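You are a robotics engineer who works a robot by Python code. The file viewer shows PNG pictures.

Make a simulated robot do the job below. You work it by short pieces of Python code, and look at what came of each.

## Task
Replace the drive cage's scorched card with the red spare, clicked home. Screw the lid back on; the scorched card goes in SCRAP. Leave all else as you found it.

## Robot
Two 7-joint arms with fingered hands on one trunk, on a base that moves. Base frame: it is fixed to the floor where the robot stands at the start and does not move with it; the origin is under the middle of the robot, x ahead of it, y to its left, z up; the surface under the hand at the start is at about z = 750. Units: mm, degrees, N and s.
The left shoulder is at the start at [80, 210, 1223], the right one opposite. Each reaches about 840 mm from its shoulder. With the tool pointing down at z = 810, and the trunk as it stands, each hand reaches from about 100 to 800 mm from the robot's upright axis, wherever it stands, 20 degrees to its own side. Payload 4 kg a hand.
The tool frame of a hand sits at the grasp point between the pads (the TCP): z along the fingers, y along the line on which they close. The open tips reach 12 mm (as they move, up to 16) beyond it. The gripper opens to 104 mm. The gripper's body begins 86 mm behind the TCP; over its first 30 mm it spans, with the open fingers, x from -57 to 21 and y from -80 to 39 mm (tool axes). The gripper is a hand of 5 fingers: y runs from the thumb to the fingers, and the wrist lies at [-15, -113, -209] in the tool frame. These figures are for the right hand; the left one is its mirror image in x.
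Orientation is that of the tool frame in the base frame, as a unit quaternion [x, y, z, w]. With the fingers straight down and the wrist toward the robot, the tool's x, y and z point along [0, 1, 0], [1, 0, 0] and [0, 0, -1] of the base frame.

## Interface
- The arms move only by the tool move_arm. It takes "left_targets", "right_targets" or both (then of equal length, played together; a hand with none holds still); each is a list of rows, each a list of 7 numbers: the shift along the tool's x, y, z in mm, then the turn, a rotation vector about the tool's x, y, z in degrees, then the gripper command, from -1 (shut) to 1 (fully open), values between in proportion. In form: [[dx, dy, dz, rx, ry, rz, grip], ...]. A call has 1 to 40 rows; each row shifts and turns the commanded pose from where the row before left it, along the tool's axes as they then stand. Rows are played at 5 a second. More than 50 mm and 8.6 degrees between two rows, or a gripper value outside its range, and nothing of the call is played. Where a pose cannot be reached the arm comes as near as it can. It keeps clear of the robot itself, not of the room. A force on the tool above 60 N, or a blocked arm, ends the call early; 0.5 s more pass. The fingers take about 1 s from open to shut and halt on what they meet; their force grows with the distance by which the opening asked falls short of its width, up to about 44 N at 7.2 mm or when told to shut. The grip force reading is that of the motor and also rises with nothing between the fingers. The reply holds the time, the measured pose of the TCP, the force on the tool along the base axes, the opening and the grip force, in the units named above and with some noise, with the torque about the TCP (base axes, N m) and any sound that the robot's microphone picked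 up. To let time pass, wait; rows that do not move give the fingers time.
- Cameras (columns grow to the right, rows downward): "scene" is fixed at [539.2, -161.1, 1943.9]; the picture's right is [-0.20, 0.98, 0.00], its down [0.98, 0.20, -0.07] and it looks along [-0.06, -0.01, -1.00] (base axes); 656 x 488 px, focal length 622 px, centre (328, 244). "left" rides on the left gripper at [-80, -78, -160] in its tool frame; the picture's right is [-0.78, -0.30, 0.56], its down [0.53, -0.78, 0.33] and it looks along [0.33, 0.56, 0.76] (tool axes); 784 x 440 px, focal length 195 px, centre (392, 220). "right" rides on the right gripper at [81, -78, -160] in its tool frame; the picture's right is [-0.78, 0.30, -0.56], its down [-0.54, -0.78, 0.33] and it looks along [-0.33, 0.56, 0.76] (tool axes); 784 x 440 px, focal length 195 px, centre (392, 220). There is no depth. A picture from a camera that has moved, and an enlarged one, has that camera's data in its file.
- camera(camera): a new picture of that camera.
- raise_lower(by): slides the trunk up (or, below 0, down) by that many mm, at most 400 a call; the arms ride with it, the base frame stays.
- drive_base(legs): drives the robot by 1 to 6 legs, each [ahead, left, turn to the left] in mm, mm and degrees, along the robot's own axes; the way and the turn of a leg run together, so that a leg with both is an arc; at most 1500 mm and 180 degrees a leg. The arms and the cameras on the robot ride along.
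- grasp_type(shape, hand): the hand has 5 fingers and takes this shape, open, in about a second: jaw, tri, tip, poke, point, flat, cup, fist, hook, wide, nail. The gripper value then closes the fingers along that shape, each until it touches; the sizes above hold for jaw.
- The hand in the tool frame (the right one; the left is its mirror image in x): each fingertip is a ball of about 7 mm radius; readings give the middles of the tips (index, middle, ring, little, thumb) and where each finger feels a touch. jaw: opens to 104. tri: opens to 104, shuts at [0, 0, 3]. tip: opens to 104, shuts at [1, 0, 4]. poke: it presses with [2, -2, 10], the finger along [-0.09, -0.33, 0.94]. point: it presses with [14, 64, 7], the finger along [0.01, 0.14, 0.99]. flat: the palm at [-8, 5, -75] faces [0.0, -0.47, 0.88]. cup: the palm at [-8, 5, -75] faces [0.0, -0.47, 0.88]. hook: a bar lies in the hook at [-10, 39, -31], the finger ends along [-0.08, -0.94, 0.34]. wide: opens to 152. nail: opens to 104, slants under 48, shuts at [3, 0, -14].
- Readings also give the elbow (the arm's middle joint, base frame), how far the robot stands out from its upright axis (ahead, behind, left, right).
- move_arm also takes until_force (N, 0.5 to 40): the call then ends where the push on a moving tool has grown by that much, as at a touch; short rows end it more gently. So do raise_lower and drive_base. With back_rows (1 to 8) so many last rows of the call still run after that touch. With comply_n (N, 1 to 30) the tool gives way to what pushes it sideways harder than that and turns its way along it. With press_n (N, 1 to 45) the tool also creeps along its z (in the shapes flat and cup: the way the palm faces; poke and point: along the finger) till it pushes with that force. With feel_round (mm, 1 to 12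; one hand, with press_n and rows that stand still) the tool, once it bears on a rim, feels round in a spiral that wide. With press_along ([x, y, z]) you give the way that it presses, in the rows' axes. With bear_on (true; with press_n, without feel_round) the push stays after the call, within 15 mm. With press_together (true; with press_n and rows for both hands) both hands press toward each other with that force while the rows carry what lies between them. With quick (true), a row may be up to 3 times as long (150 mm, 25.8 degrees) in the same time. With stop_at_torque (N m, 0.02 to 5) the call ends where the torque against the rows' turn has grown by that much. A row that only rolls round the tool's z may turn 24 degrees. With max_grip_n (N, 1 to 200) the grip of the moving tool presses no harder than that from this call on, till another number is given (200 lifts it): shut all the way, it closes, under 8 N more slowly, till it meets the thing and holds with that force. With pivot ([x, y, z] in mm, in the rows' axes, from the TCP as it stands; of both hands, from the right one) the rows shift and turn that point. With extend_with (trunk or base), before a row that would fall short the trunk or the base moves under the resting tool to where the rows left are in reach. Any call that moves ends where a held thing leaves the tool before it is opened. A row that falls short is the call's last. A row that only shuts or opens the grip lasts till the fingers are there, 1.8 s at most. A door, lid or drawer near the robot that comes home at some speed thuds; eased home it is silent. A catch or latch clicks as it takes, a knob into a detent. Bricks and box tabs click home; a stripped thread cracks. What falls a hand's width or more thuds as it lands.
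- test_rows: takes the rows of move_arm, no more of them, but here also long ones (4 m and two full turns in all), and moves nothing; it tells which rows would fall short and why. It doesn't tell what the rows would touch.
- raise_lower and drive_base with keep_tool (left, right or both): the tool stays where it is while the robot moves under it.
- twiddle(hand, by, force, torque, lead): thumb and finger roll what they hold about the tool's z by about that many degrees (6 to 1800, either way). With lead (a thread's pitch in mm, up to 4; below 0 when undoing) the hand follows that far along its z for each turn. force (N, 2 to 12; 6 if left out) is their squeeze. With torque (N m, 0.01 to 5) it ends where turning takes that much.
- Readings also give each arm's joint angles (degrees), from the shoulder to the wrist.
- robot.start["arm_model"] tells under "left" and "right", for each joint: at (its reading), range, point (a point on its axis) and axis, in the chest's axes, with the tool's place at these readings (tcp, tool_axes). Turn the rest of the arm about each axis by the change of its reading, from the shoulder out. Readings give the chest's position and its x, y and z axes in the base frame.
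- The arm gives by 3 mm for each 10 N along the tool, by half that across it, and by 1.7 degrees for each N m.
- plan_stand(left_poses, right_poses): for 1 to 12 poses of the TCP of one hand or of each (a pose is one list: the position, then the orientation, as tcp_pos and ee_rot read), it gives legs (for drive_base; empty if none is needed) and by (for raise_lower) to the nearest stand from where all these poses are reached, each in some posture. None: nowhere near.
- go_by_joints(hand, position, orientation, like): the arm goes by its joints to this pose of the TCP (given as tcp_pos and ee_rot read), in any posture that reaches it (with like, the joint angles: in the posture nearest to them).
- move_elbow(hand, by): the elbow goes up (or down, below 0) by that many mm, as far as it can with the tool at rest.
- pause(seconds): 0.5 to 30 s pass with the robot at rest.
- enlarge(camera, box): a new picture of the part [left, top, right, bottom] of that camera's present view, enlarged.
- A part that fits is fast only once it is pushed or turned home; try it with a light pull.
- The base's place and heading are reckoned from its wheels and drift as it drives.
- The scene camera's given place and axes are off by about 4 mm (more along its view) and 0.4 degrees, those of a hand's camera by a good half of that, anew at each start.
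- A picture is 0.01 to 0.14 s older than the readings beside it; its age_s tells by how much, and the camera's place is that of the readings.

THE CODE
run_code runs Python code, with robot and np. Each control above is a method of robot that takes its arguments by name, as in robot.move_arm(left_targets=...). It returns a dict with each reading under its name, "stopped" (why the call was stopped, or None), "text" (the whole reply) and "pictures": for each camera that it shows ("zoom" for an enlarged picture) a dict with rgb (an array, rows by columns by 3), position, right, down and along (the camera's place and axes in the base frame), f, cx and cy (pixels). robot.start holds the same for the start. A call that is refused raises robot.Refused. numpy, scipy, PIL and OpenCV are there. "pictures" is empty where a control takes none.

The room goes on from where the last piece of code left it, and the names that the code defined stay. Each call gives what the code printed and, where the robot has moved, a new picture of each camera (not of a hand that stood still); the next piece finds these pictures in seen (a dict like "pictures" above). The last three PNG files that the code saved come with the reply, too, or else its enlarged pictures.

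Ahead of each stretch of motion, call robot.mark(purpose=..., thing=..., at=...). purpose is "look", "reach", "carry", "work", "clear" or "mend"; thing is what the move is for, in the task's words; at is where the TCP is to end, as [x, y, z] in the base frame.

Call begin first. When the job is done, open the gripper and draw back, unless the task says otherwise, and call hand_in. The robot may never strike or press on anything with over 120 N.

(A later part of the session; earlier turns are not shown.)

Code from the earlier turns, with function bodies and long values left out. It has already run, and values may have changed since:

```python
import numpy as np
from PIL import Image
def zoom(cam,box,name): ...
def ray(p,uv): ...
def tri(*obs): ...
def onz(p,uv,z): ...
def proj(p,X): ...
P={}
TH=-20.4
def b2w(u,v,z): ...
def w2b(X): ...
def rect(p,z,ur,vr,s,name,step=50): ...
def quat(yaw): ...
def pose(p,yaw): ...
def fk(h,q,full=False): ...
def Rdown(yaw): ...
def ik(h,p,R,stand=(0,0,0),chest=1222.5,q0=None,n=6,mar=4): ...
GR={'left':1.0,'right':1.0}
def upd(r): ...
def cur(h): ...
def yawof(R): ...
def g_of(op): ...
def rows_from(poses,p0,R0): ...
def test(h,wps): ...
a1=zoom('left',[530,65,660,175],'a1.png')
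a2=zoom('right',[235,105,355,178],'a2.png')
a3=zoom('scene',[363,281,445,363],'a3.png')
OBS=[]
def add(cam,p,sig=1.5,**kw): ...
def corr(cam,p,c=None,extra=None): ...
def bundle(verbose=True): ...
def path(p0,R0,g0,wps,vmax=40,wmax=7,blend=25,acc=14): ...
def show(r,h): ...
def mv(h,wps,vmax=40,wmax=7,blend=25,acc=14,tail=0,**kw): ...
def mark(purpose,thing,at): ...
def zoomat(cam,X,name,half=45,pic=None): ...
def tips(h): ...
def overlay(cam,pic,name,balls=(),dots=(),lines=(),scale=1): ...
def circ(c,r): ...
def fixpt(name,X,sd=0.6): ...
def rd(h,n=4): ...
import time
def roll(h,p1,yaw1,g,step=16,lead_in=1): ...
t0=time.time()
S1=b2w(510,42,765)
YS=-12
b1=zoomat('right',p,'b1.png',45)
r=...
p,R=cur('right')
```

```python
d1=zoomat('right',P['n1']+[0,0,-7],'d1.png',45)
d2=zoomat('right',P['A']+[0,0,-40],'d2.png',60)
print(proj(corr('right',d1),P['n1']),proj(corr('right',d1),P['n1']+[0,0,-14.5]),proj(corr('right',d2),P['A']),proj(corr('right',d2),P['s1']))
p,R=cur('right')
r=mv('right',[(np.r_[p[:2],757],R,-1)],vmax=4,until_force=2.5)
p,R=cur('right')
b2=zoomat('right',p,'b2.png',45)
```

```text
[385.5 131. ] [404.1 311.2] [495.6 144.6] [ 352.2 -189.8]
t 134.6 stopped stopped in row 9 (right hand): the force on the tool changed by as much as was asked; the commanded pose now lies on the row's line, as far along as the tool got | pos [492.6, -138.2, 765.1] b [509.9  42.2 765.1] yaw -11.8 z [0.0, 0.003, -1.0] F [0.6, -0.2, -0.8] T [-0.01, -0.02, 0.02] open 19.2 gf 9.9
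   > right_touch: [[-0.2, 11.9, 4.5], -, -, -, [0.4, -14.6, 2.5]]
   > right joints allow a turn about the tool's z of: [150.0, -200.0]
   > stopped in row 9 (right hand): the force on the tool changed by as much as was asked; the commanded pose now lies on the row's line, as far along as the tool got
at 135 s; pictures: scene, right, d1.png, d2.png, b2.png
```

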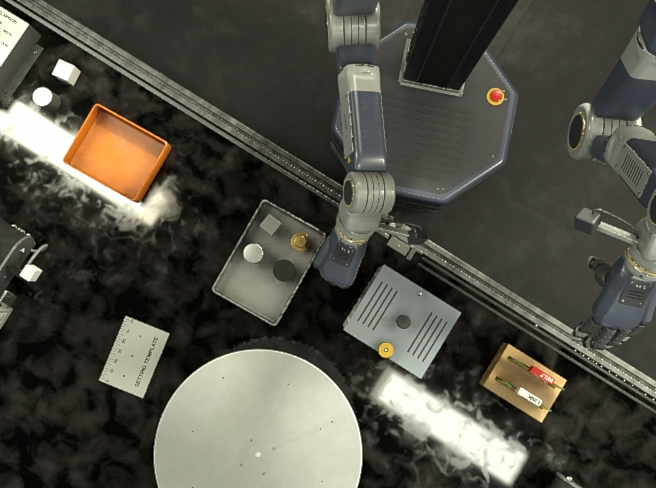

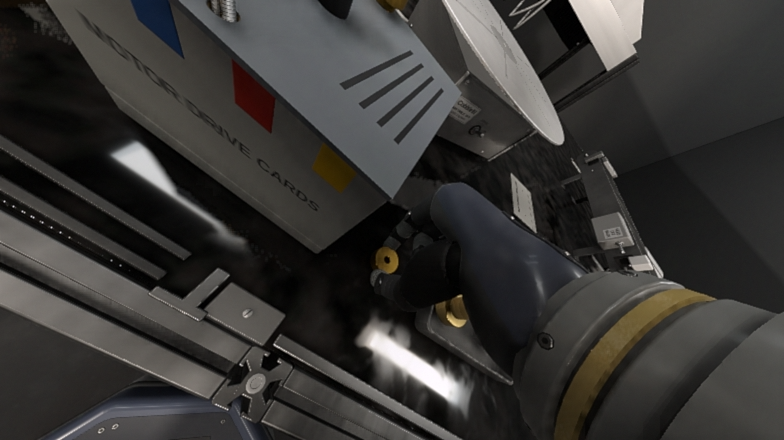

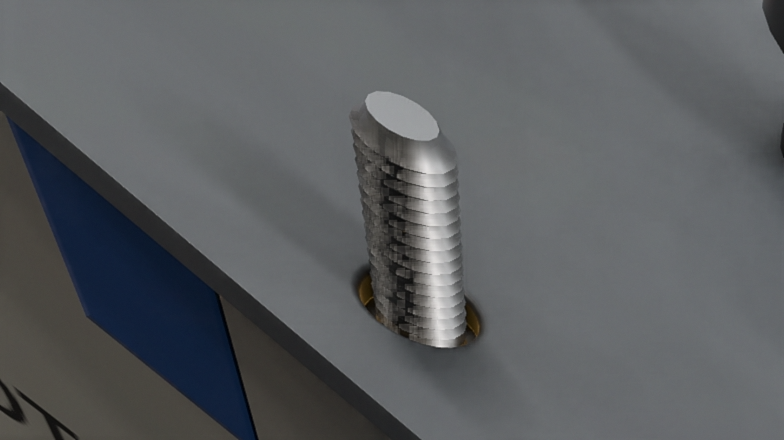

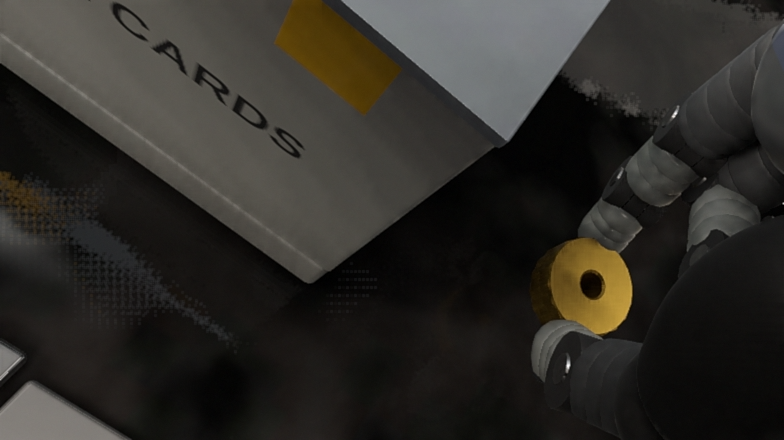

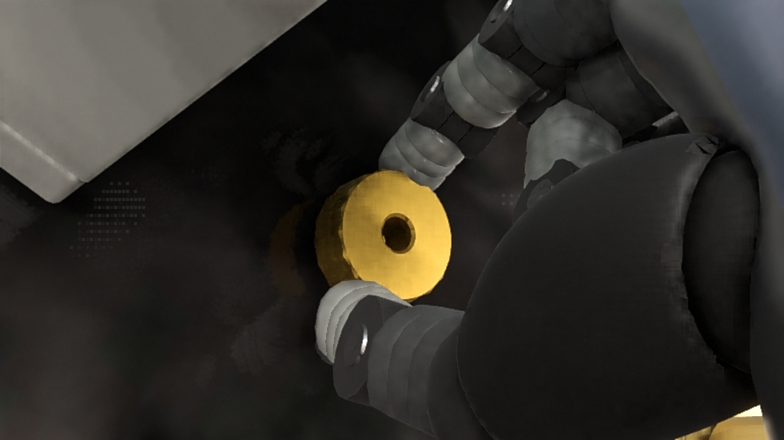

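```python
set1=cur('right')
add('right',d1,4,n1=(402,115))
add('right',d2,2,A=(506,140))
bundle(['n1','n2','A','B','C','D'])
P['knob']=tri((corr('scene',a3),(326.5,242.5)),(corr('left',a1),(341,166)),(corr('right',a2),(415,202)))[0];print('knob',P['knob'],w2b(P['knob']))
pr=[o[1] for o in OBS if o[0]=='right' and o[2]=='n1' and tuple(o[3])==(373,226)][0];pl_=[o[1] for o in OBS if o[0]=='left' and o[2]=='n1' and tuple(o[3])==(396,223)][0]
for a,b in [((314,404),(706,239)),((415,63),(180,203))]:
    X,e=tri((corr('right',pr),a),(corr('left',pl_),b));print(Rdown(30.1).T@(X-[511.5,-8.6,884.3]),e)
for y in range(-100,141,20):
    e,q=ik('right',P['n2'],Rdown(y),n=2,mar=2);print(y,round(e,1),q.round(0))
```

```text
A [478.2 -76.8 870.3] bench [475.   94.7 870.3] sd [0.4 0.4 0.9]
B [531.2  68.5 870.2] bench [474.  249.4 870.2] sd [0.4 0.4 0.9]
C [654.5  22.9 870.3] bench [605.5 249.6 870.3] sd [0.7 0.6 0.9]
D [ 600.6 -122.3  870.3] bench [605.5  94.7 870.3] sd [0.7 0.6 0.9]
n1 [514.1  -7.6 885. ] bench [484.5 172.  885. ] sd [0.3 0.3 0.8]
n2 [619.1 -46.4 885.1] bench [596.4 172.3 885.1] sd [0.5 0.4 1. ]
rms 0.45 bad []
{'scene': [-0.25, -1.66, -0.64, 0.36, -0.11, -0.12], 'left': [-0.66, 0.78, 0.61, -0.2, -0.07, -0.36], 'right': [0.81, -0.1, 4.64, 0.1, 0.12, 0.0]}
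knob [566.1 -27.1 892.8] [540.1 171.9 892.8]
[  7.3 -36.4 -17. ] [0.3 0.3]
[ 6.  36.7 -7.2] [0.3 0.3]
-100 16.7 [-26.  76. -27.   4.  -2. -99. 128.]
-80 0.0 [-28.  69.  -5.  17. -30. -98. 108.]
-60 0.0 [-33.  57.  12.  40. -47. -92.  82.]
-40 0.0 [-21.  48. -13.  55. -25. -90.  68.]
-20 0.0 [-17.  42. -12.  65. -19. -81.  47.]
0 0.0 [-13.  39. -11.  70.  -7. -75.  23.]
20 0.0 [ -9.  39.  -8.  70.   7. -72.  -2.]
40 0.0 [ -7.  42.  -5.  65.  21. -74. -28.]
60 0.0 [ -4.  48.  -5.  55.  33. -79. -51.]
80 0.0 [ -4.  57.  -4.  39.  39. -85. -73.]
100 0.0 [ -6.  70.   2.  14.  35. -89. -97.]
120 18.2 [  -8.   76.   21.    4.   13.  -92. -116.]
140 37.6 [ -10.   77.   20.    4.    8.  -97. -131.]
at 135 s; pictures: none, as the robot has not moved
```

```python
p,R=cur('right')
mark('clear','near lid nut',p+[0,0,40])
r=upd(robot.move_arm(right_targets=[[0,0,0,0,0,0,g_of(38)]]));GR['right']=g_of(38);show(r,'right')
e1=zoomat('right',p,'e1.png',45)
mark('reach','far lid nut',P['n2']+[0,0,-1])
r=mv('right',[(p+[0,0,50],R,None),(b2w(525,48,925),Rdown(-18),None),(P['n2']+[0,0,45],Rdown(-50),g_of(36)),(P['n2']+[0,0,16],Rdown(-50),g_of(36))])
b1=zoomat('right',P['n2']+[0,0,4],'b1.png',45)
overlay('right',b1,'o1.png',lines=[circ(P['n2']+[0,0,.5],13),circ(P['n2']+[0,0,-8.5],13),circ(P['knob'],12)],dots=[P['n2'],P['s4'],P['C']],scale=1)
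p,R=cur('right');print('nut in tool',R.T@(P['n2']-p),r['right_fingertips'])
```

```text
t 136.3 stopped None | pos [492.5, -138.2, 764.9] b [509.8  42.1 764.9] yaw -11.8 z [0.0, 0.003, -1.0] F [0.4, 0.7, -0.1] T [0.0, -0.03, 0.0] open 35.1 gf 0.1
   > right joints allow a turn about the tool's z of: [150.0, -200.0]
t 139.8 stopped None | pos [618.2, -48.4, 900.7] b [596.3 170.1 900.7] yaw -50.2 z [-0.003, 0.001, -1.0] F [0.8, -0.3, 0.3] T [-0.01, 0.01, 0.01] open 34.6 gf 0.2
   > right joints allow a turn about the tool's z of: [40.0, -150.0]
nut in tool [ 2.  -1.  15.6] [[0.2, 26.1, 3.9], [-9.7, -3.9, -46.7], [-24.2, -6.5, -55.5], [-36.7, -8.5, -61.6], [0.1, -26.4, 3.1]]
at 140 s; pictures: scene, right, e1.png, b1.png, o1.png
```

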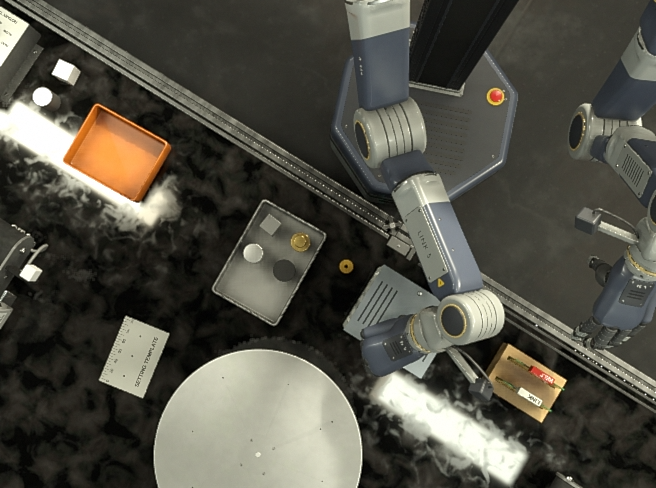

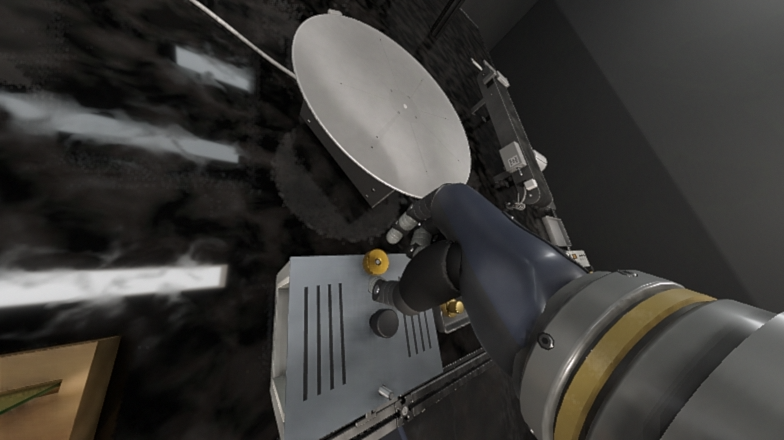

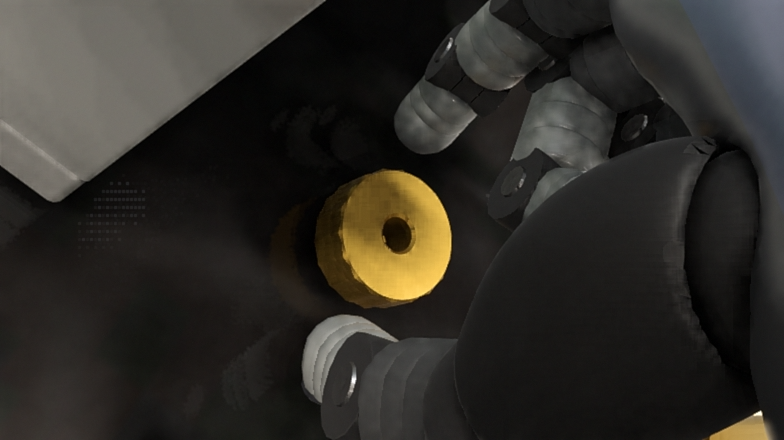

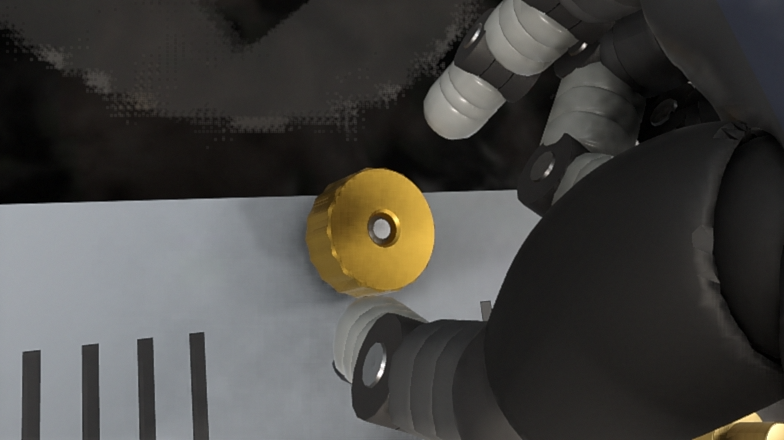

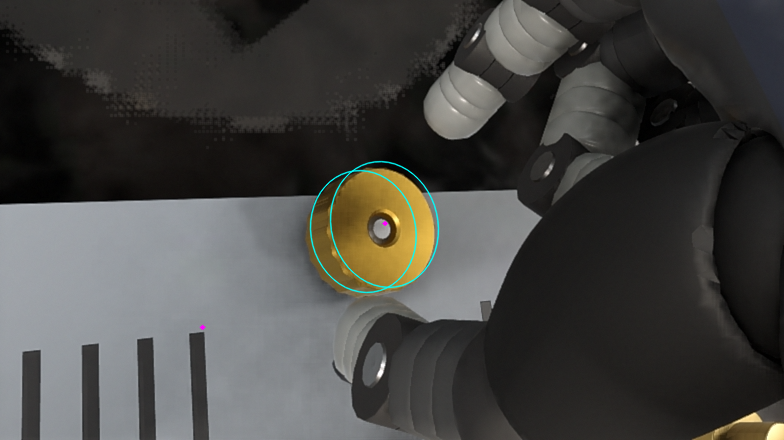

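```python
NUT1=onz(corr('right',e1),(398,235),766);print('nut1 on bench',NUT1,w2b(NUT1),set1[1].T@(NUT1-set1[0]))
add('right',b1,1,n2=(382,229),s4=(197,333))
bundle(['n1','n2'])
X=onz(corr('right',b1),(382,229),P['n2'][2]);p,R=cur('right');print(X,R.T@(X-p))
r=mv('right',[(X+[0,0,6],R,None),(X+[0,0,-0.5],R,None)],vmax=8,until_force=5)
p,R=cur('right');print(R.T@(X-p))
b1=zoomat('right',P['n2']+[0,0,0],'b1.png',45)
X=onz(corr('right',b1),(391,222),P['n2'][2]);print(proj(corr('right',b1),P['n2']))
```

```text
nut1 on bench [ 490.3 -138.2  766. ] [507.7  41.3 766. ] [-0.5 -2.3 -0.9]
n1 [514.1  -7.4 885.1] bench [484.4 172.2 885.1] sd [0.3 0.3 0.8]
n2 [618.9 -45.9 885.4] bench [596.1 172.7 885.4] sd [0.4 0.4 0.9]
rms 0.45 bad []
{'scene': [-0.13, -1.8, 0.31, 0.34, -0.1, -0.22], 'left': [-0.7, 0.8, 0.42, -0.28, -0.09, -0.42], 'right': [0.92, -0.15, 4.74, 0.17, 0.09, -0.1]}
[618.6 -45.2 885.4] [ 2.4 -2.1 15.3]
t 140.8 stopped None | pos [618.3, -44.6, 884.4] b [595.1 173.7 884.4] yaw -50.2 z [-0.004, 0.001, -1.0] F [0.1, 0.3, 0.0] T [-0.01, -0.01, 0.0] open 34.6 gf 0.0
   > right joints allow a turn about the tool's z of: [30.0, -150.0]
[-0.1  0.7 -1. ]
[397.2 222.4]
at 141 s; pictures: scene, right, b1.png
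```

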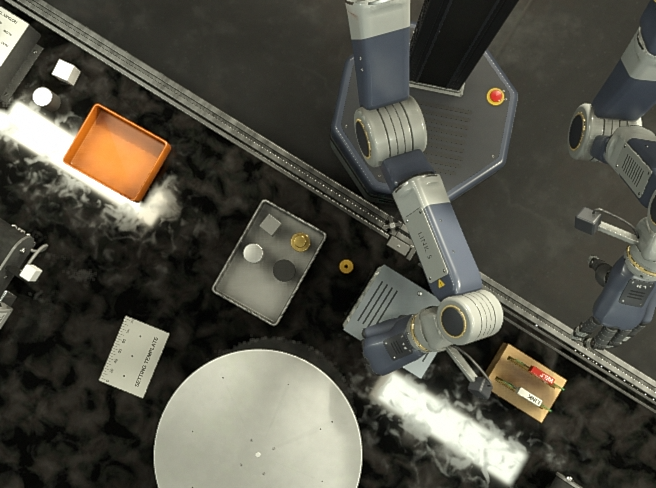

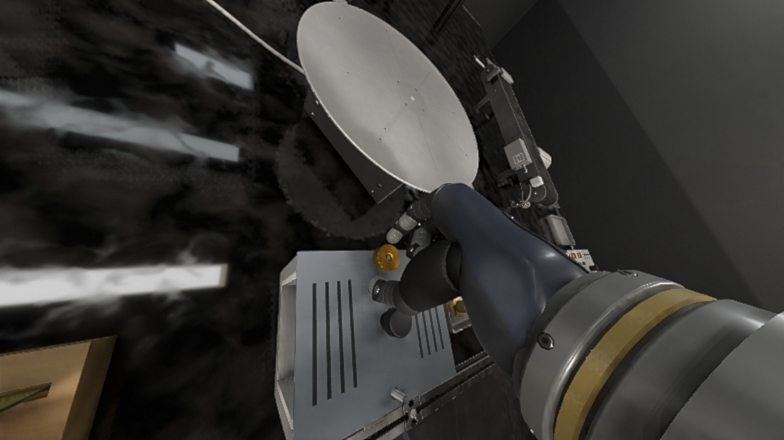

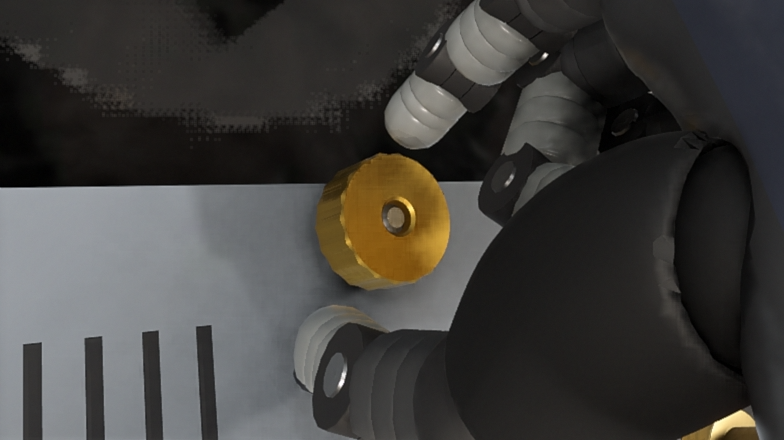

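```python
add('right',b1,1,n2=(396,217),s4=(204,326.5))
X=onz(corr('right',b1),(396,217),P['n2'][2]);p,R=cur('right');d=R.T@(X-p);print(d)
r=upd(robot.move_arm(right_targets=[[float(d[0]),float(d[1]),0,0,0,0,g_of(31)]]));GR['right']=g_of(31);show(r,'right')
mark('work','far lid nut',P['n2'])
r=upd(robot.twiddle(hand='right',by=-1620,lead=-1.0,force=8));print('\n'.join(l for l in r['text'].split('\n') if not l.startswith('left')))
b1=zoomat('right',P['n2']+[0,0,4],'b1.png',45)
for dz in (0,2,4,6,8,10):print(dz,proj(corr('right',b1),P['n2']+[0,0,dz]))
```

```text
[ 0.3  2.2 -1. ]
t 141.5 stopped None | pos [620.0, -45.5, 885.4] b [597.  173.5 885.4] yaw -50.2 z [-0.003, 0.001, -1.0] F [-1.1, -0.3, -0.5] T [0.0, 0.02, 0.0] open 30.3 gf 0.0
   > right_touch: [-, -, -, -, [-0.8, -13.9, 2.2]]
   > right joints allow a turn about the tool's z of: [30.0, -150.0]
time: 208.9
right_tcp_pos: [618.7, -45.3, 889.4]
right_ee_rot: [0.093, 0.996, 0.004, -0.004]
right_wrist_force: [-0.1, 0.0, 0.0]
right_mean force: [-0.25, 0.18, 0.07]
right_ft_torque: [0.01, 0.0, 0.04]
right_opening: 28.4
right_gripper_force: 0.1
right_shape: tip
right_fingertips: [[-0.3, 21.6, 3.7], [-9.7, -3.6, -48.4], [-24.8, -7.1, -56.2], [-37.3, -7.6, -62.3], [-0.3, -23.2, 2.5]]
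right_joint angles: [-1.0, 56.6, -11.6, 41.2, 45.0, -84.6, -70.1]
right_elbow: [319.6, -209.0, 1042.9]
trunk travel left (down, up): [-599.0, 241.0]
robot x, y, heading: [-1.3, 1.1, 0.1]
stands out: [685.0, 270.0, 287.0, 275.0]
chest position: [3.1, -0.3, 1223.7]
chest axes: [[1.0, 0.0, -0.003], [0.0, 1.0, -0.0002], [0.003, 0.0002, 1.0]]
fingers rolled: -610.0
strokes: 7
0 [383.4 226.2]
2 [388.7 224.2]
4 [394.1 222.2]
6 [399.5 220.2]
8 [405.1 218.1]
10 [410.7 216. ]
at 209 s; pictures: scene, right, b1.png
```

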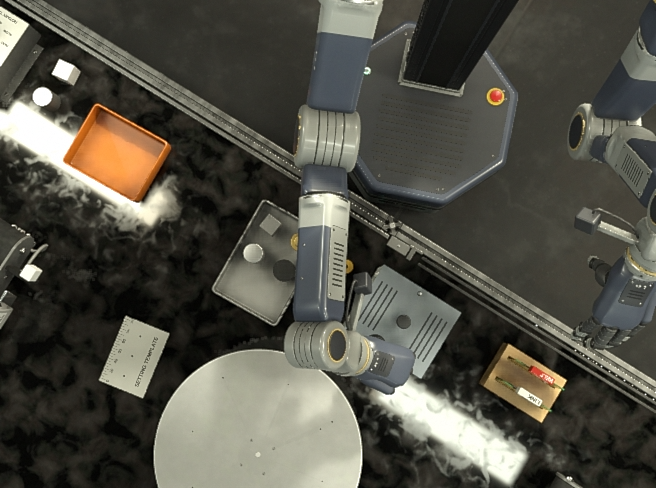

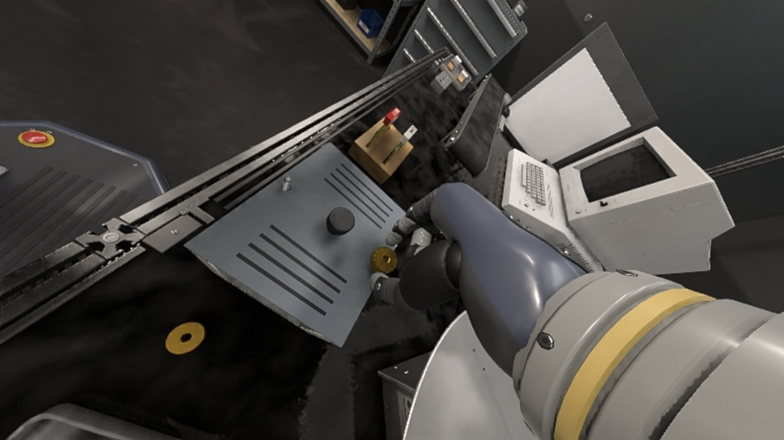

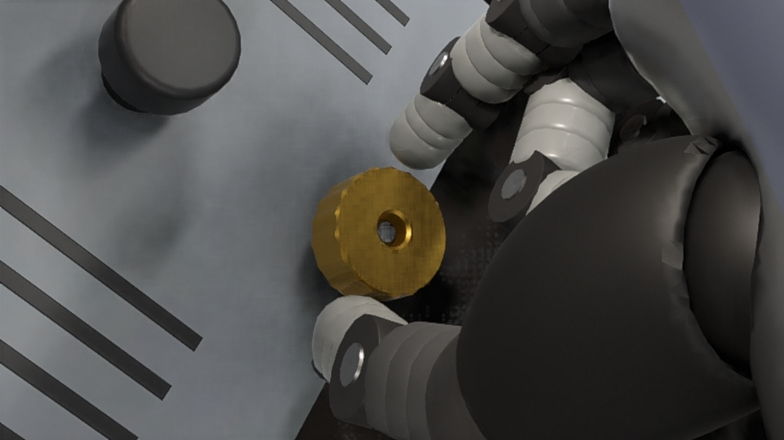

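```python
add('right',b1,1.5,n2=(386,231),s2=(198,344),s4=(370,81))
def spin(d,g,dz=0,step=14,dxy=(0,0)):
    """rows that turn the yaw by d (ccw from above positive) and sink by dz along tool z"""
    n=int(np.ceil(abs(d)/step))+1;v=np.ones(n);v[0]=v[-1]=0.5;v/=v.sum()
    return [[0,0,float(dz*x),0,0,float(-d*x),g] for x in v]
def go(h,rows,**kw):
    r=upd(robot.move_arm(**{h+'_targets':rows},**kw));GR[h]=rows[-1][6];show(r,h);return r
GO=g_of(36)
def stroke(y_from,y_to,dz0=0,pitch=1.0,**kw):
    y=yawof(cur('right')[1])
    rows=[[0,0,0,0,0,0,GO]]+spin(y_from-y,GO,dz0,step=20)+[[0,0,0,0,0,0,GO],[0,0,0,0,0,0,-1]]
    go('right',rows,max_grip_n=10)
    return go('right',spin(y_to-y_from,-1,-pitch*(y_to-y_from)/360,step=13),**kw)
r=stroke(-62,88,dz0=2.0)
b1=zoomat('right',P['n2']+[0,0,4],'b1.png',45)
for dz in (0,2,4):print(dz,proj(corr('right',b1),P['n2']+[0,0,dz]))
```

```text
t 213.0 stopped None | pos [618.6, -47.9, 888.0] b [596.5 170.7 888. ] yaw -62.0 z [-0.005, 0.011, -1.0] F [0.0, -2.4, -0.1] T [-0.01, 0.03, -0.05] open 20.7 gf 10.0
   > right_touch: [[1.3, 13.1, 4.6], -, -, -, [-0.1, -12.4, 2.9]]
   > right joints allow a turn about the tool's z of: [20.0, -160.0]
t 216.1 stopped None | pos [618.1, -45.8, 889.1] b [595.3 172.5 889.1] yaw 87.9 z [-0.006, 0.012, -1.0] F [-1.1, 0.0, -0.3] T [-0.04, -0.01, -0.01] open 21.4 gf 10.3
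   > right_touch: [[0.6, 12.1, 3.8], -, -, -, [-2.3, -12.9, 3.6]]
   > right joints allow a turn about the tool's z of: [170.0, -10.0]
0 [382.8 224.8]
2 [388.2 222.8]
4 [393.6 220.8]
at 216 s; pictures: scene, right, b1.png
```

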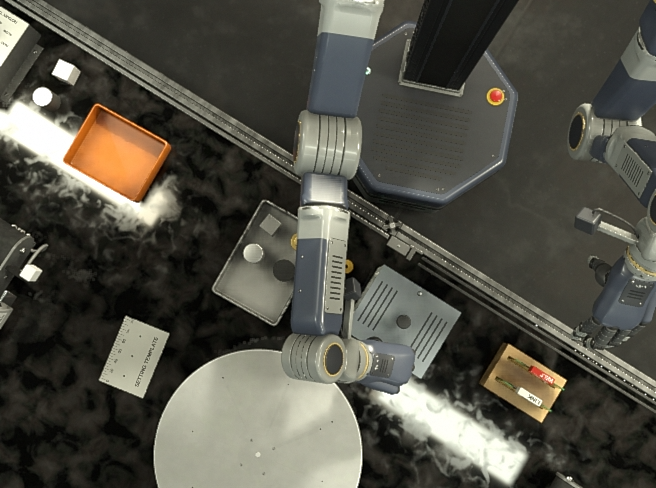

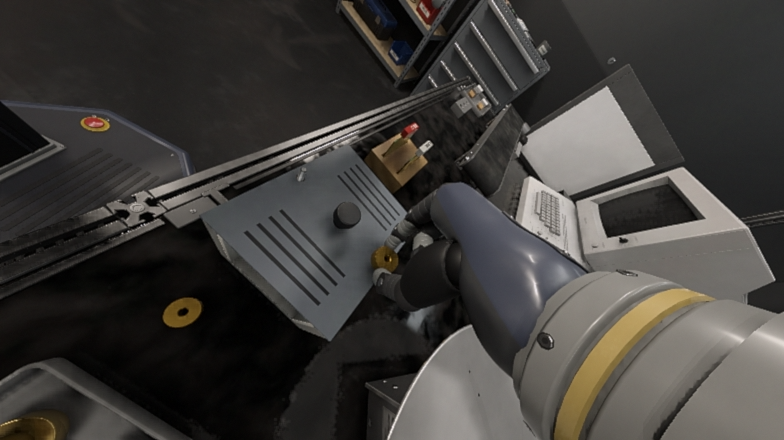

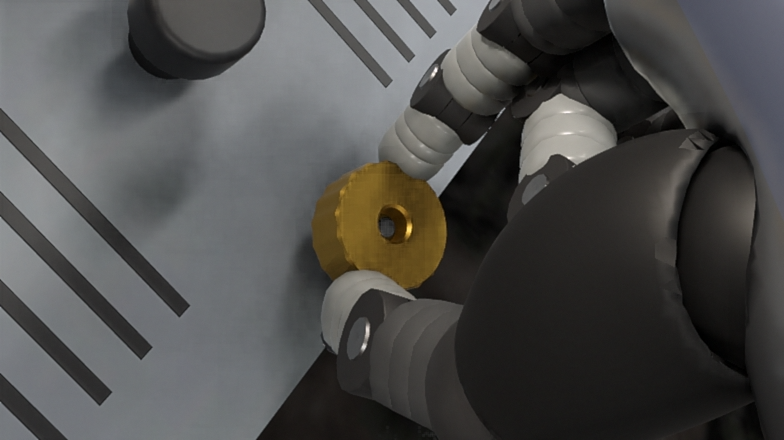

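```python
def level_rows(h,yaw1,g,dpos=(0,0,0),step=20):
    """roll to yaw1; tilt and dpos (world) are taken out in the first plain row"""
    p,R=cur(h);y=yawof(R)
    first=rows_from([(p+np.array(dpos),Rdown(y),g)],p,R)
    return first+spin(yaw1-y,g,0,step)
def stroke(y_from,y_to,dpos=None,pitch=1.0,grip=10,**kw):
    y=yawof(cur('right')[1])
    if dpos is None: back=spin(y_from-y,GO,0,step=20)
    else: back=level_rows('right',y_from,GO,dpos)
    go('right',[[0,0,0,0,0,0,GO]]+back+[[0,0,0,0,0,0,GO],[0,0,0,0,0,0,-1]],max_grip_n=grip)
    return go('right',spin(y_to-y_from,-1,-pitch*(y_to-y_from)/360,step=13),**kw)
r=stroke(-62,90,dpos=(0.5,0.5,-1.2))
for i in range(3):
    if r['stopped'] or np.linalg.norm(r['right_wrist_force'])>8: break
    r=stroke(-62,90)
b1=zoomat('right',P['n2']+[0,0,4],'b1.png',45)
for dz in (0,2,4):print(dz,proj(corr('right',b1),P['n2']+[0,0,dz]))
p,R=cur('right')
r=go('right',[[0,0,-1.5,0,0,0,-1]]*2+[[0,0,-3,0,0,0,-1]]*2+[[0,0,-6,0,0,0,-1]]*3,until_force=3)
b2=zoomat('right',cur('right')[0],'b2.png',45)
```

```text
t 221.0 stopped None | pos [619.3, -45.4, 887.0] b [596.3 173.3 887. ] yaw -61.9 z [-0.001, -0.004, -1.0] F [0.7, -1.1, 0.4] T [-0.01, -0.04, -0.04] open 23.3 gf 10.1
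   > right_touch: [[1.2, 13.3, 4.2], -, -, -, [0.1, -12.1, 2.2]]
   > right joints allow a turn about the tool's z of: [20.0, -160.0]
t 224.0 stopped None | pos [619.1, -46.1, 888.3] b [596.3 172.6 888.3] yaw 90.0 z [0.0, 0.0, -1.0] F [-2.1, -1.1, 0.5] T [-0.01, 0.0, -0.05] open 22.2 gf 10.0
   > right_touch: [[1.4, 13.3, 4.9], -, -, -, [0.2, -13.3, 3.2]]
   > right joints allow a turn about the tool's z of: [170.0, -10.0]
t 229.2 stopped None | pos [618.0, -45.4, 887.1] b [595.1 172.9 887.1] yaw -62.1 z [0.001, -0.004, -1.0] F [0.4, -1.5, 0.2] T [-0.04, -0.01, -0.01] open 21.2 gf 9.5
   > right_touch: [[2.0, 13.7, 3.5], -, -, -, [-0.3, -12.4, 3.5]]
   > right joints allow a turn about the tool's z of: [20.0, -160.0]
t 232.2 stopped None | pos [618.7, -44.2, 887.2] b [595.3 174.2 887.2] yaw 90.3 z [-0.006, -0.004, -1.0] F [0.3, -3.1, 0.3] T [0.0, -0.02, -0.05] open 20.4 gf 9.8
   > right_touch: [[1.8, 12.0, 4.4], -, -, -, [1.0, -14.2, 2.7]]
   > right joints allow a turn about the tool's z of: [170.0, -10.0]
t 237.1 stopped None | pos [619.9, -44.9, 887.5] b [596.7 174.  887.5] yaw -62.1 z [0.001, -0.004, -1.0] F [0.0, -1.0, 0.3] T [-0.03, -0.01, 0.02] open 18.8 gf 9.7
   > right_touch: [[0.6, 13.6, 3.9], -, -, -, [0.1, -10.7, 2.9]]
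   > right joints allow a turn about the tool's z of: [20.0, -160.0]
t 240.1 stopped None | pos [617.5, -44.9, 887.8] b [594.4 173.2 887.8] yaw 89.9 z [-0.002, 0.0, -1.0] F [-1.7, -2.8, 0.7] T [-0.02, 0.0, -0.01] open 18.5 gf 9.8
   > right_touch: [[0.7, 12.0, 4.2], -, -, -, [0.4, -12.7, 2.6]]
   > right joints allow a turn about the tool's z of: [170.0, -10.0]
t 244.8 stopped None | pos [619.0, -44.9, 887.7] b [595.8 173.7 887.7] yaw -62.1 z [-0.002, -0.0, -1.0] F [0.5, -1.1, 0.7] T [-0.04, 0.03, -0.02] open 22.0 gf 10.3
   > right_touch: [[0.0, 13.5, 3.6], -, -, -, [0.2, -10.8, 3.6]]
   > right joints allow a turn about the tool's z of: [20.0, -160.0]
t 247.8 stopped None | pos [618.7, -45.8, 888.1] b [595.9 172.7 888.1] yaw 90.1 z [-0.0, 0.004, -1.0] F [-1.5, -2.9, -0.5] T [0.0, 0.01, -0.02] open 21.1 gf 10.0
   > right_touch: [[1.4, 12.9, 3.4], -, -, -, [0.5, -13.6, 3.2]]
   > right joints allow a turn about the tool's z of: [170.0, -10.0]
0 [383.5 228.2]
2 [388.9 226.2]
4 [394.5 224.2]
t 249.9 stopped None | pos [618.6, -44.0, 914.9] b [595.1 174.4 914.9] yaw 89.9 z [0.0, 0.0, -1.0] F [-0.3, 0.5, -0.2] T [-0.02, 0.0, -0.01] open 20.5 gf 9.5
   > right_touch: [[1.0, 13.7, 4.2], -, -, -, [-0.1, -11.0, 2.7]]
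   > right joints allow a turn about the tool's z of: [180.0, -10.0]
at 250 s; pictures: scene, right, b1.png, b2.png
```

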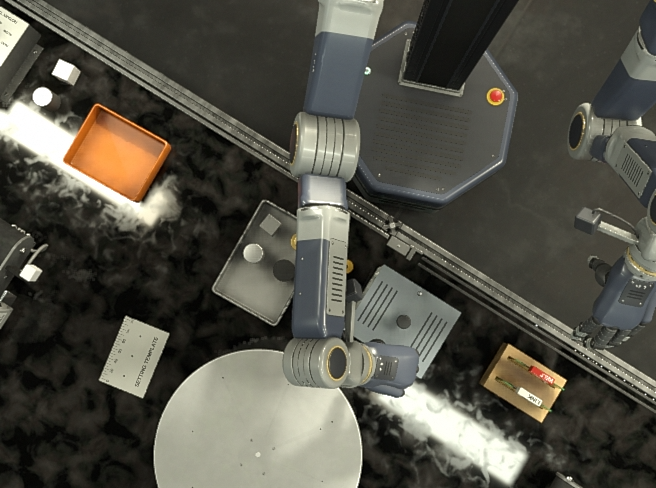

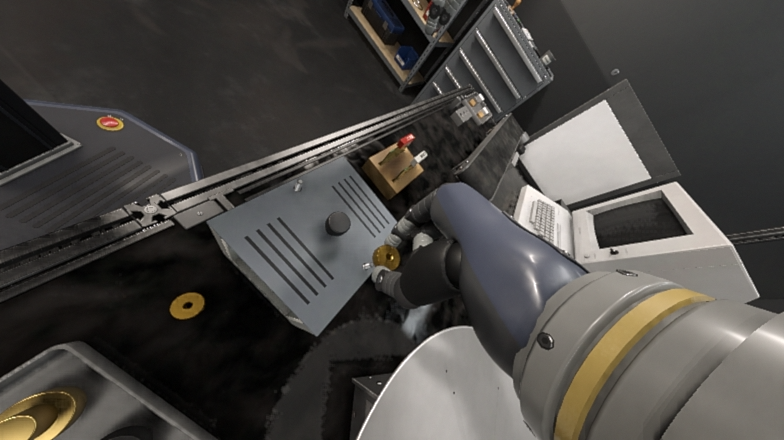

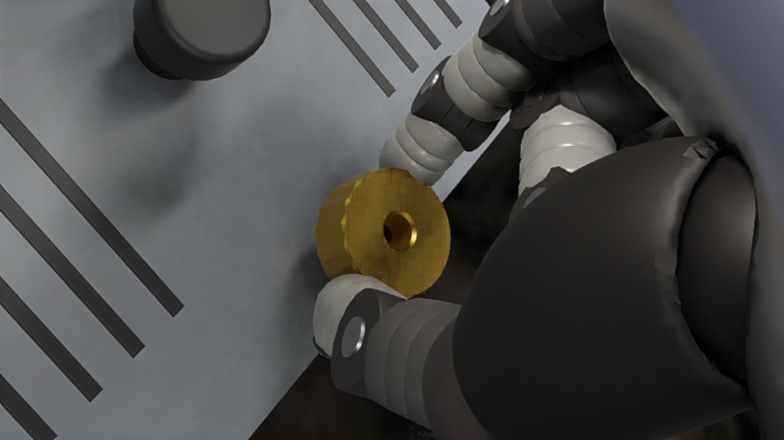

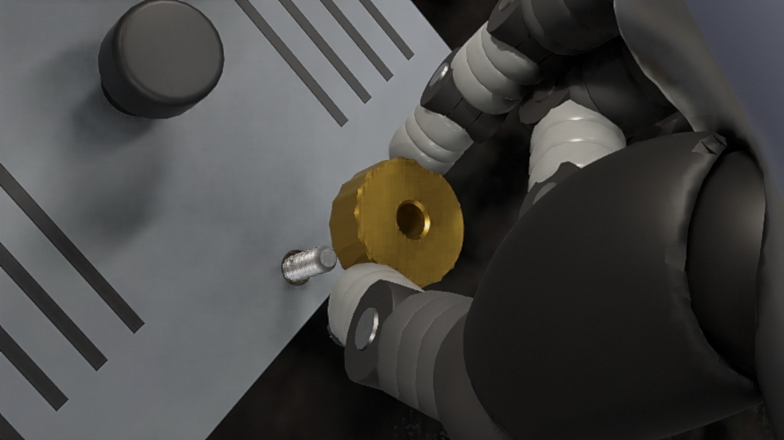

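```python
add('right',b2,1.5,n2=(327.5,257),s2=(140,328),s4=(345,124))
mark('carry','far lid nut',b2w(580,42,765))
r=mv('right',[(b2w(590,120,925),Rdown(55),-1),(b2w(580,42,905),Rdown(YS),-1),(b2w(580,42,774),Rdown(YS),-1)],wmax=8)
p,R=cur('right')
r=mv('right',[(np.r_[p[:2],759],R,-1)],vmax=3,until_force=2.5)
set2=cur('right')
b2=zoomat('right',set2[0],'b2.png',45)
```

```text
t 254.1 stopped None | pos [558.3, -164.5, 772.5] b [580.6  40.4 772.5] yaw -11.6 z [-0.002, -0.001, -1.0] F [-1.3, 1.1, -0.9] T [0.0, -0.03, -0.01] open 20.5 gf 9.9
   > right_touch: [[1.2, 14.0, 3.7], -, -, -, [1.2, -11.4, 3.6]]
   > right joints allow a turn about the tool's z of: [110.0, -130.0]
t 255.7 stopped stopped in row 5 (right hand): the force on the tool changed by as much as was asked; the commanded pose now lies on the row's line, as far along as the tool got | pos [559.1, -165.1, 764.5] b [581.6  40.1 764.5] yaw -11.6 z [-0.002, -0.001, -1.0] F [1.7, -0.5, -0.1] T [0.01, -0.01, 0.01] open 21.1 gf 10.2
   > right_touch: [[1.4, 14.2, 4.8], -, -, -, [0.6, -11.1, 2.6]]
   > right joints allow a turn about the tool's z of: [110.0, -130.0]
   > stopped in row 5 (right hand): the force on the tool changed by as much as was asked; the commanded pose now lies on the row's line, as far along as the tool got
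at 256 s; pictures: scene, right, b2.png
```

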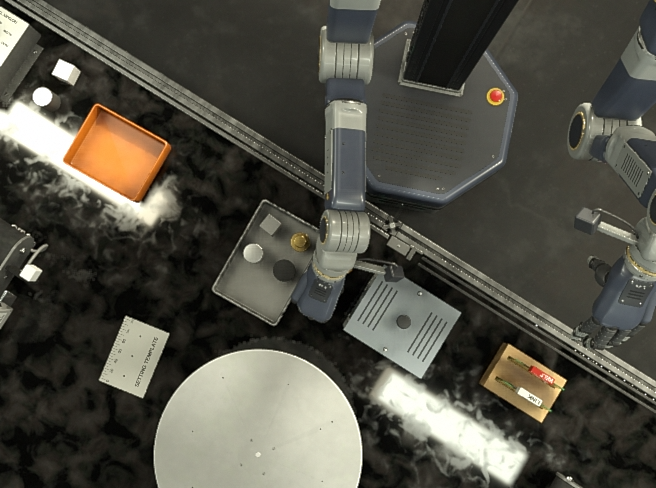

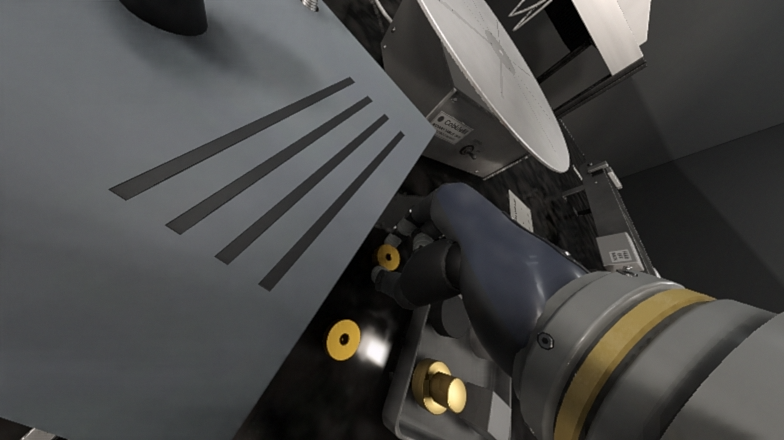

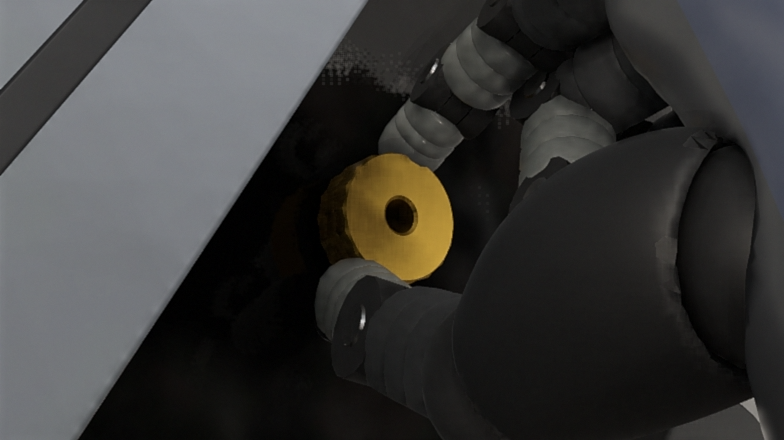

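```python
p,R=cur('right')
mark('clear','far lid nut',p+[0,0,40])
r=go('right',[[0,0,0,0,0,0,g_of(38)]])
e2=zoomat('right',p,'e2.png',45)
bundle(['n1','n2','A','B','C','D'])
P['knob']=np.r_[(P['n1'][:2]+P['n2'][:2])/2,892.8];print(P['knob'])
mark('reach','cage lid knob',P['knob']+[0,0,-2])
r=mv('right',[(p+[0,0,60],R,None),(b2w(575,48,935),Rdown(-15),g_of(60)),(P['knob']+[0,0,45],Rdown(TH),1.0)])
r=upd(robot.grasp_type(shape='tri',hand='right'));GR['right']=1.0;show(r,'right');print(r['right_fingertips'])
b1=zoomat('right',P['knob'],'b1.png',70)
overlay('right',b1,'o1.png',lines=[circ(P['knob'],12),circ(P['knob']-[0,0,10],12)],dots=[P['n1'],P['n2'],P['s4'],P['s3'],P['C'],P['B']],scale=1)
```

```text
t 257.2 stopped None | pos [559.1, -165.1, 764.4] b [581.6  40.1 764.4] yaw -11.6 z [-0.002, -0.001, -1.0] F [0.6, 0.0, 0.0] T [0.03, 0.01, -0.03] open 37.7 gf 0.0
   > right joints allow a turn about the tool's z of: [110.0, -130.0]
A [478.4 -76.7 870.1] bench [475.2  94.9 870.1] sd [0.4 0.4 0.9]
B [531.3  68.9 870. ] bench [474.  249.8 870. ] sd [0.4 0.3 0.9]
C [655.   23.6 870.2] bench [605.7 250.4 870.2] sd [0.6 0.5 0.9]
D [ 601.2 -122.   870.1] bench [606.   95.2 870.1] sd [0.5 0.5 0.9]
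n1 [514.3  -7.3 884.9] bench [484.6 172.4 884.9] sd [0.3 0.2 0.8]
n2 [619.5 -45.9 885. ] bench [596.7 172.9 885. ] sd [0.3 0.3 0.9]
rms 0.45 bad []
{'scene': [-0.26, -2.0, -2.51, 0.32, -0.12, -0.22], 'left': [-1.1, 1.0, -0.16, -0.29, -0.15, -0.43], 'right': [0.78, -0.1, 4.65, 0.2, 0.07, -0.06]}
[566.9 -26.6 892.8]
t 260.3 stopped None | pos [567.3, -24.6, 938.3] b [540.3 174.7 938.3] yaw -20.7 z [0.002, -0.006, -1.0] F [-0.6, 0.4, -0.5] T [0.02, 0.0, -0.02] open 100.6 gf 0.0
   > right joints allow a turn about the tool's z of: [90.0, -160.0]
t 261.2 stopped None | pos [567.3, -24.6, 938.2] b [540.3 174.7 938.2] yaw -20.7 z [0.002, -0.006, -1.0] F [0.5, -0.3, -0.6] T [0.01, 0.01, 0.01] open 99.0 gf 0.1
[[8.7, 58.3, 3.6], [-9.0, 53.8, 3.6], [-25.8, -7.4, -54.7], [-35.9, -9.2, -62.2], [0.6, -59.5, 1.7]]
at 261 s; pictures: scene, right, e2.png, b1.png, o1.png
```

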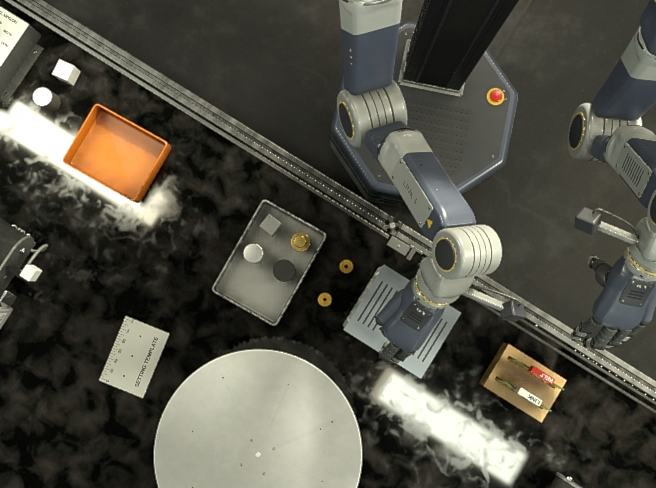

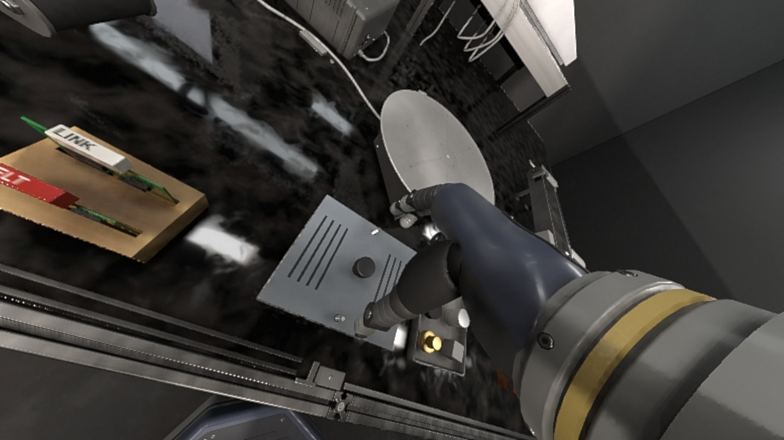

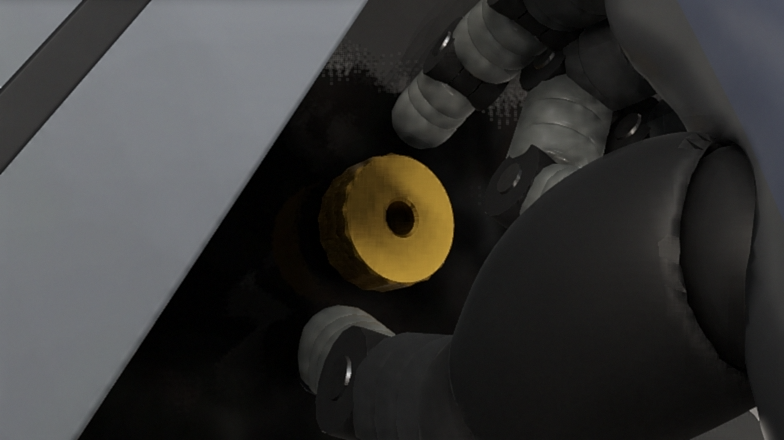

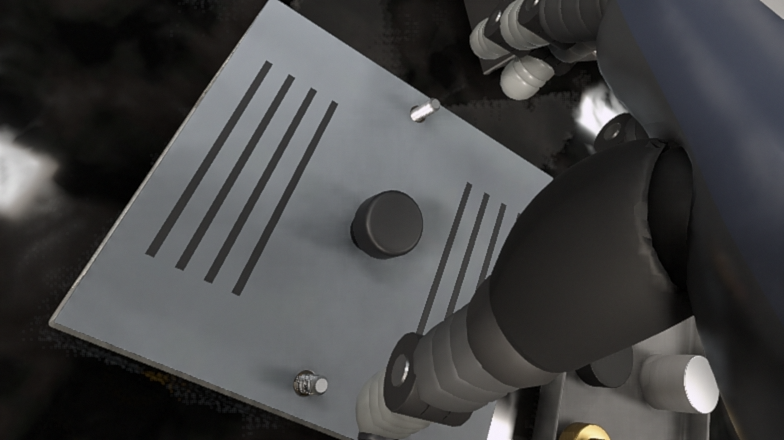

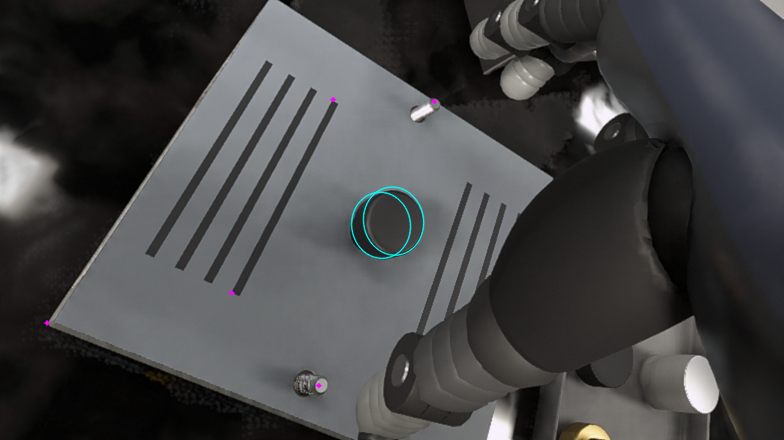

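```python
NUT2=onz(corr('right',e2),(400,218),766);print('nut2',NUT2,set2[1].T@(NUT2-set2[0]))
add('right',b1,1,n1=(321,386),n2=(436,104),s3=(236,294),s4=(335,102),s2=(469,184))
k1=robot.enlarge(camera='right',box=[0,100,220,270])['pictures']['zoom'];Image.fromarray(k1['rgb']).save('k1.png')
K=P['knob']
r=mv('right',[(K+[0,0,22],Rdown(TH),g_of(44)),(K+[0,0,-2.5],Rdown(TH),g_of(40))],vmax=10,until_force=5)
print(r['right_fingertips'])
p,R=cur('right');print(R.T@(K-p))
b1=zoomat('right',K,'b1.png',45)
overlay('right',b1,'o1.png',lines=[circ(P['knob'],12),circ(P['knob']-[0,0,10],12)],dots=[P['n1'],P['n2'],P['s4'],P['s3'],P['C'],P['B']],scale=1)
```

```text
nut2 [ 559.2 -164.7  766. ] [ 0.4  0.1 -1.5]
t 263.6 stopped None | pos [566.3, -27.7, 890.2] b [540.4 171.4 890.2] yaw -20.6 z [-0.001, 0.004, -1.0] F [0.2, -1.0, 0.5] T [0.0, 0.0, 0.01] open 39.6 gf 0.1
   > right joints allow a turn about the tool's z of: [80.0, -150.0]
[[8.6, 27.2, 4.3], [-9.1, 26.7, 4.6], [-25.8, -7.4, -54.7], [-35.9, -9.2, -62.2], [0.3, -26.9, 3.3]]
[ 1.2  0.2 -2.6]
at 264 s; pictures: scene, right, k1.png, b1.png, o1.png
```

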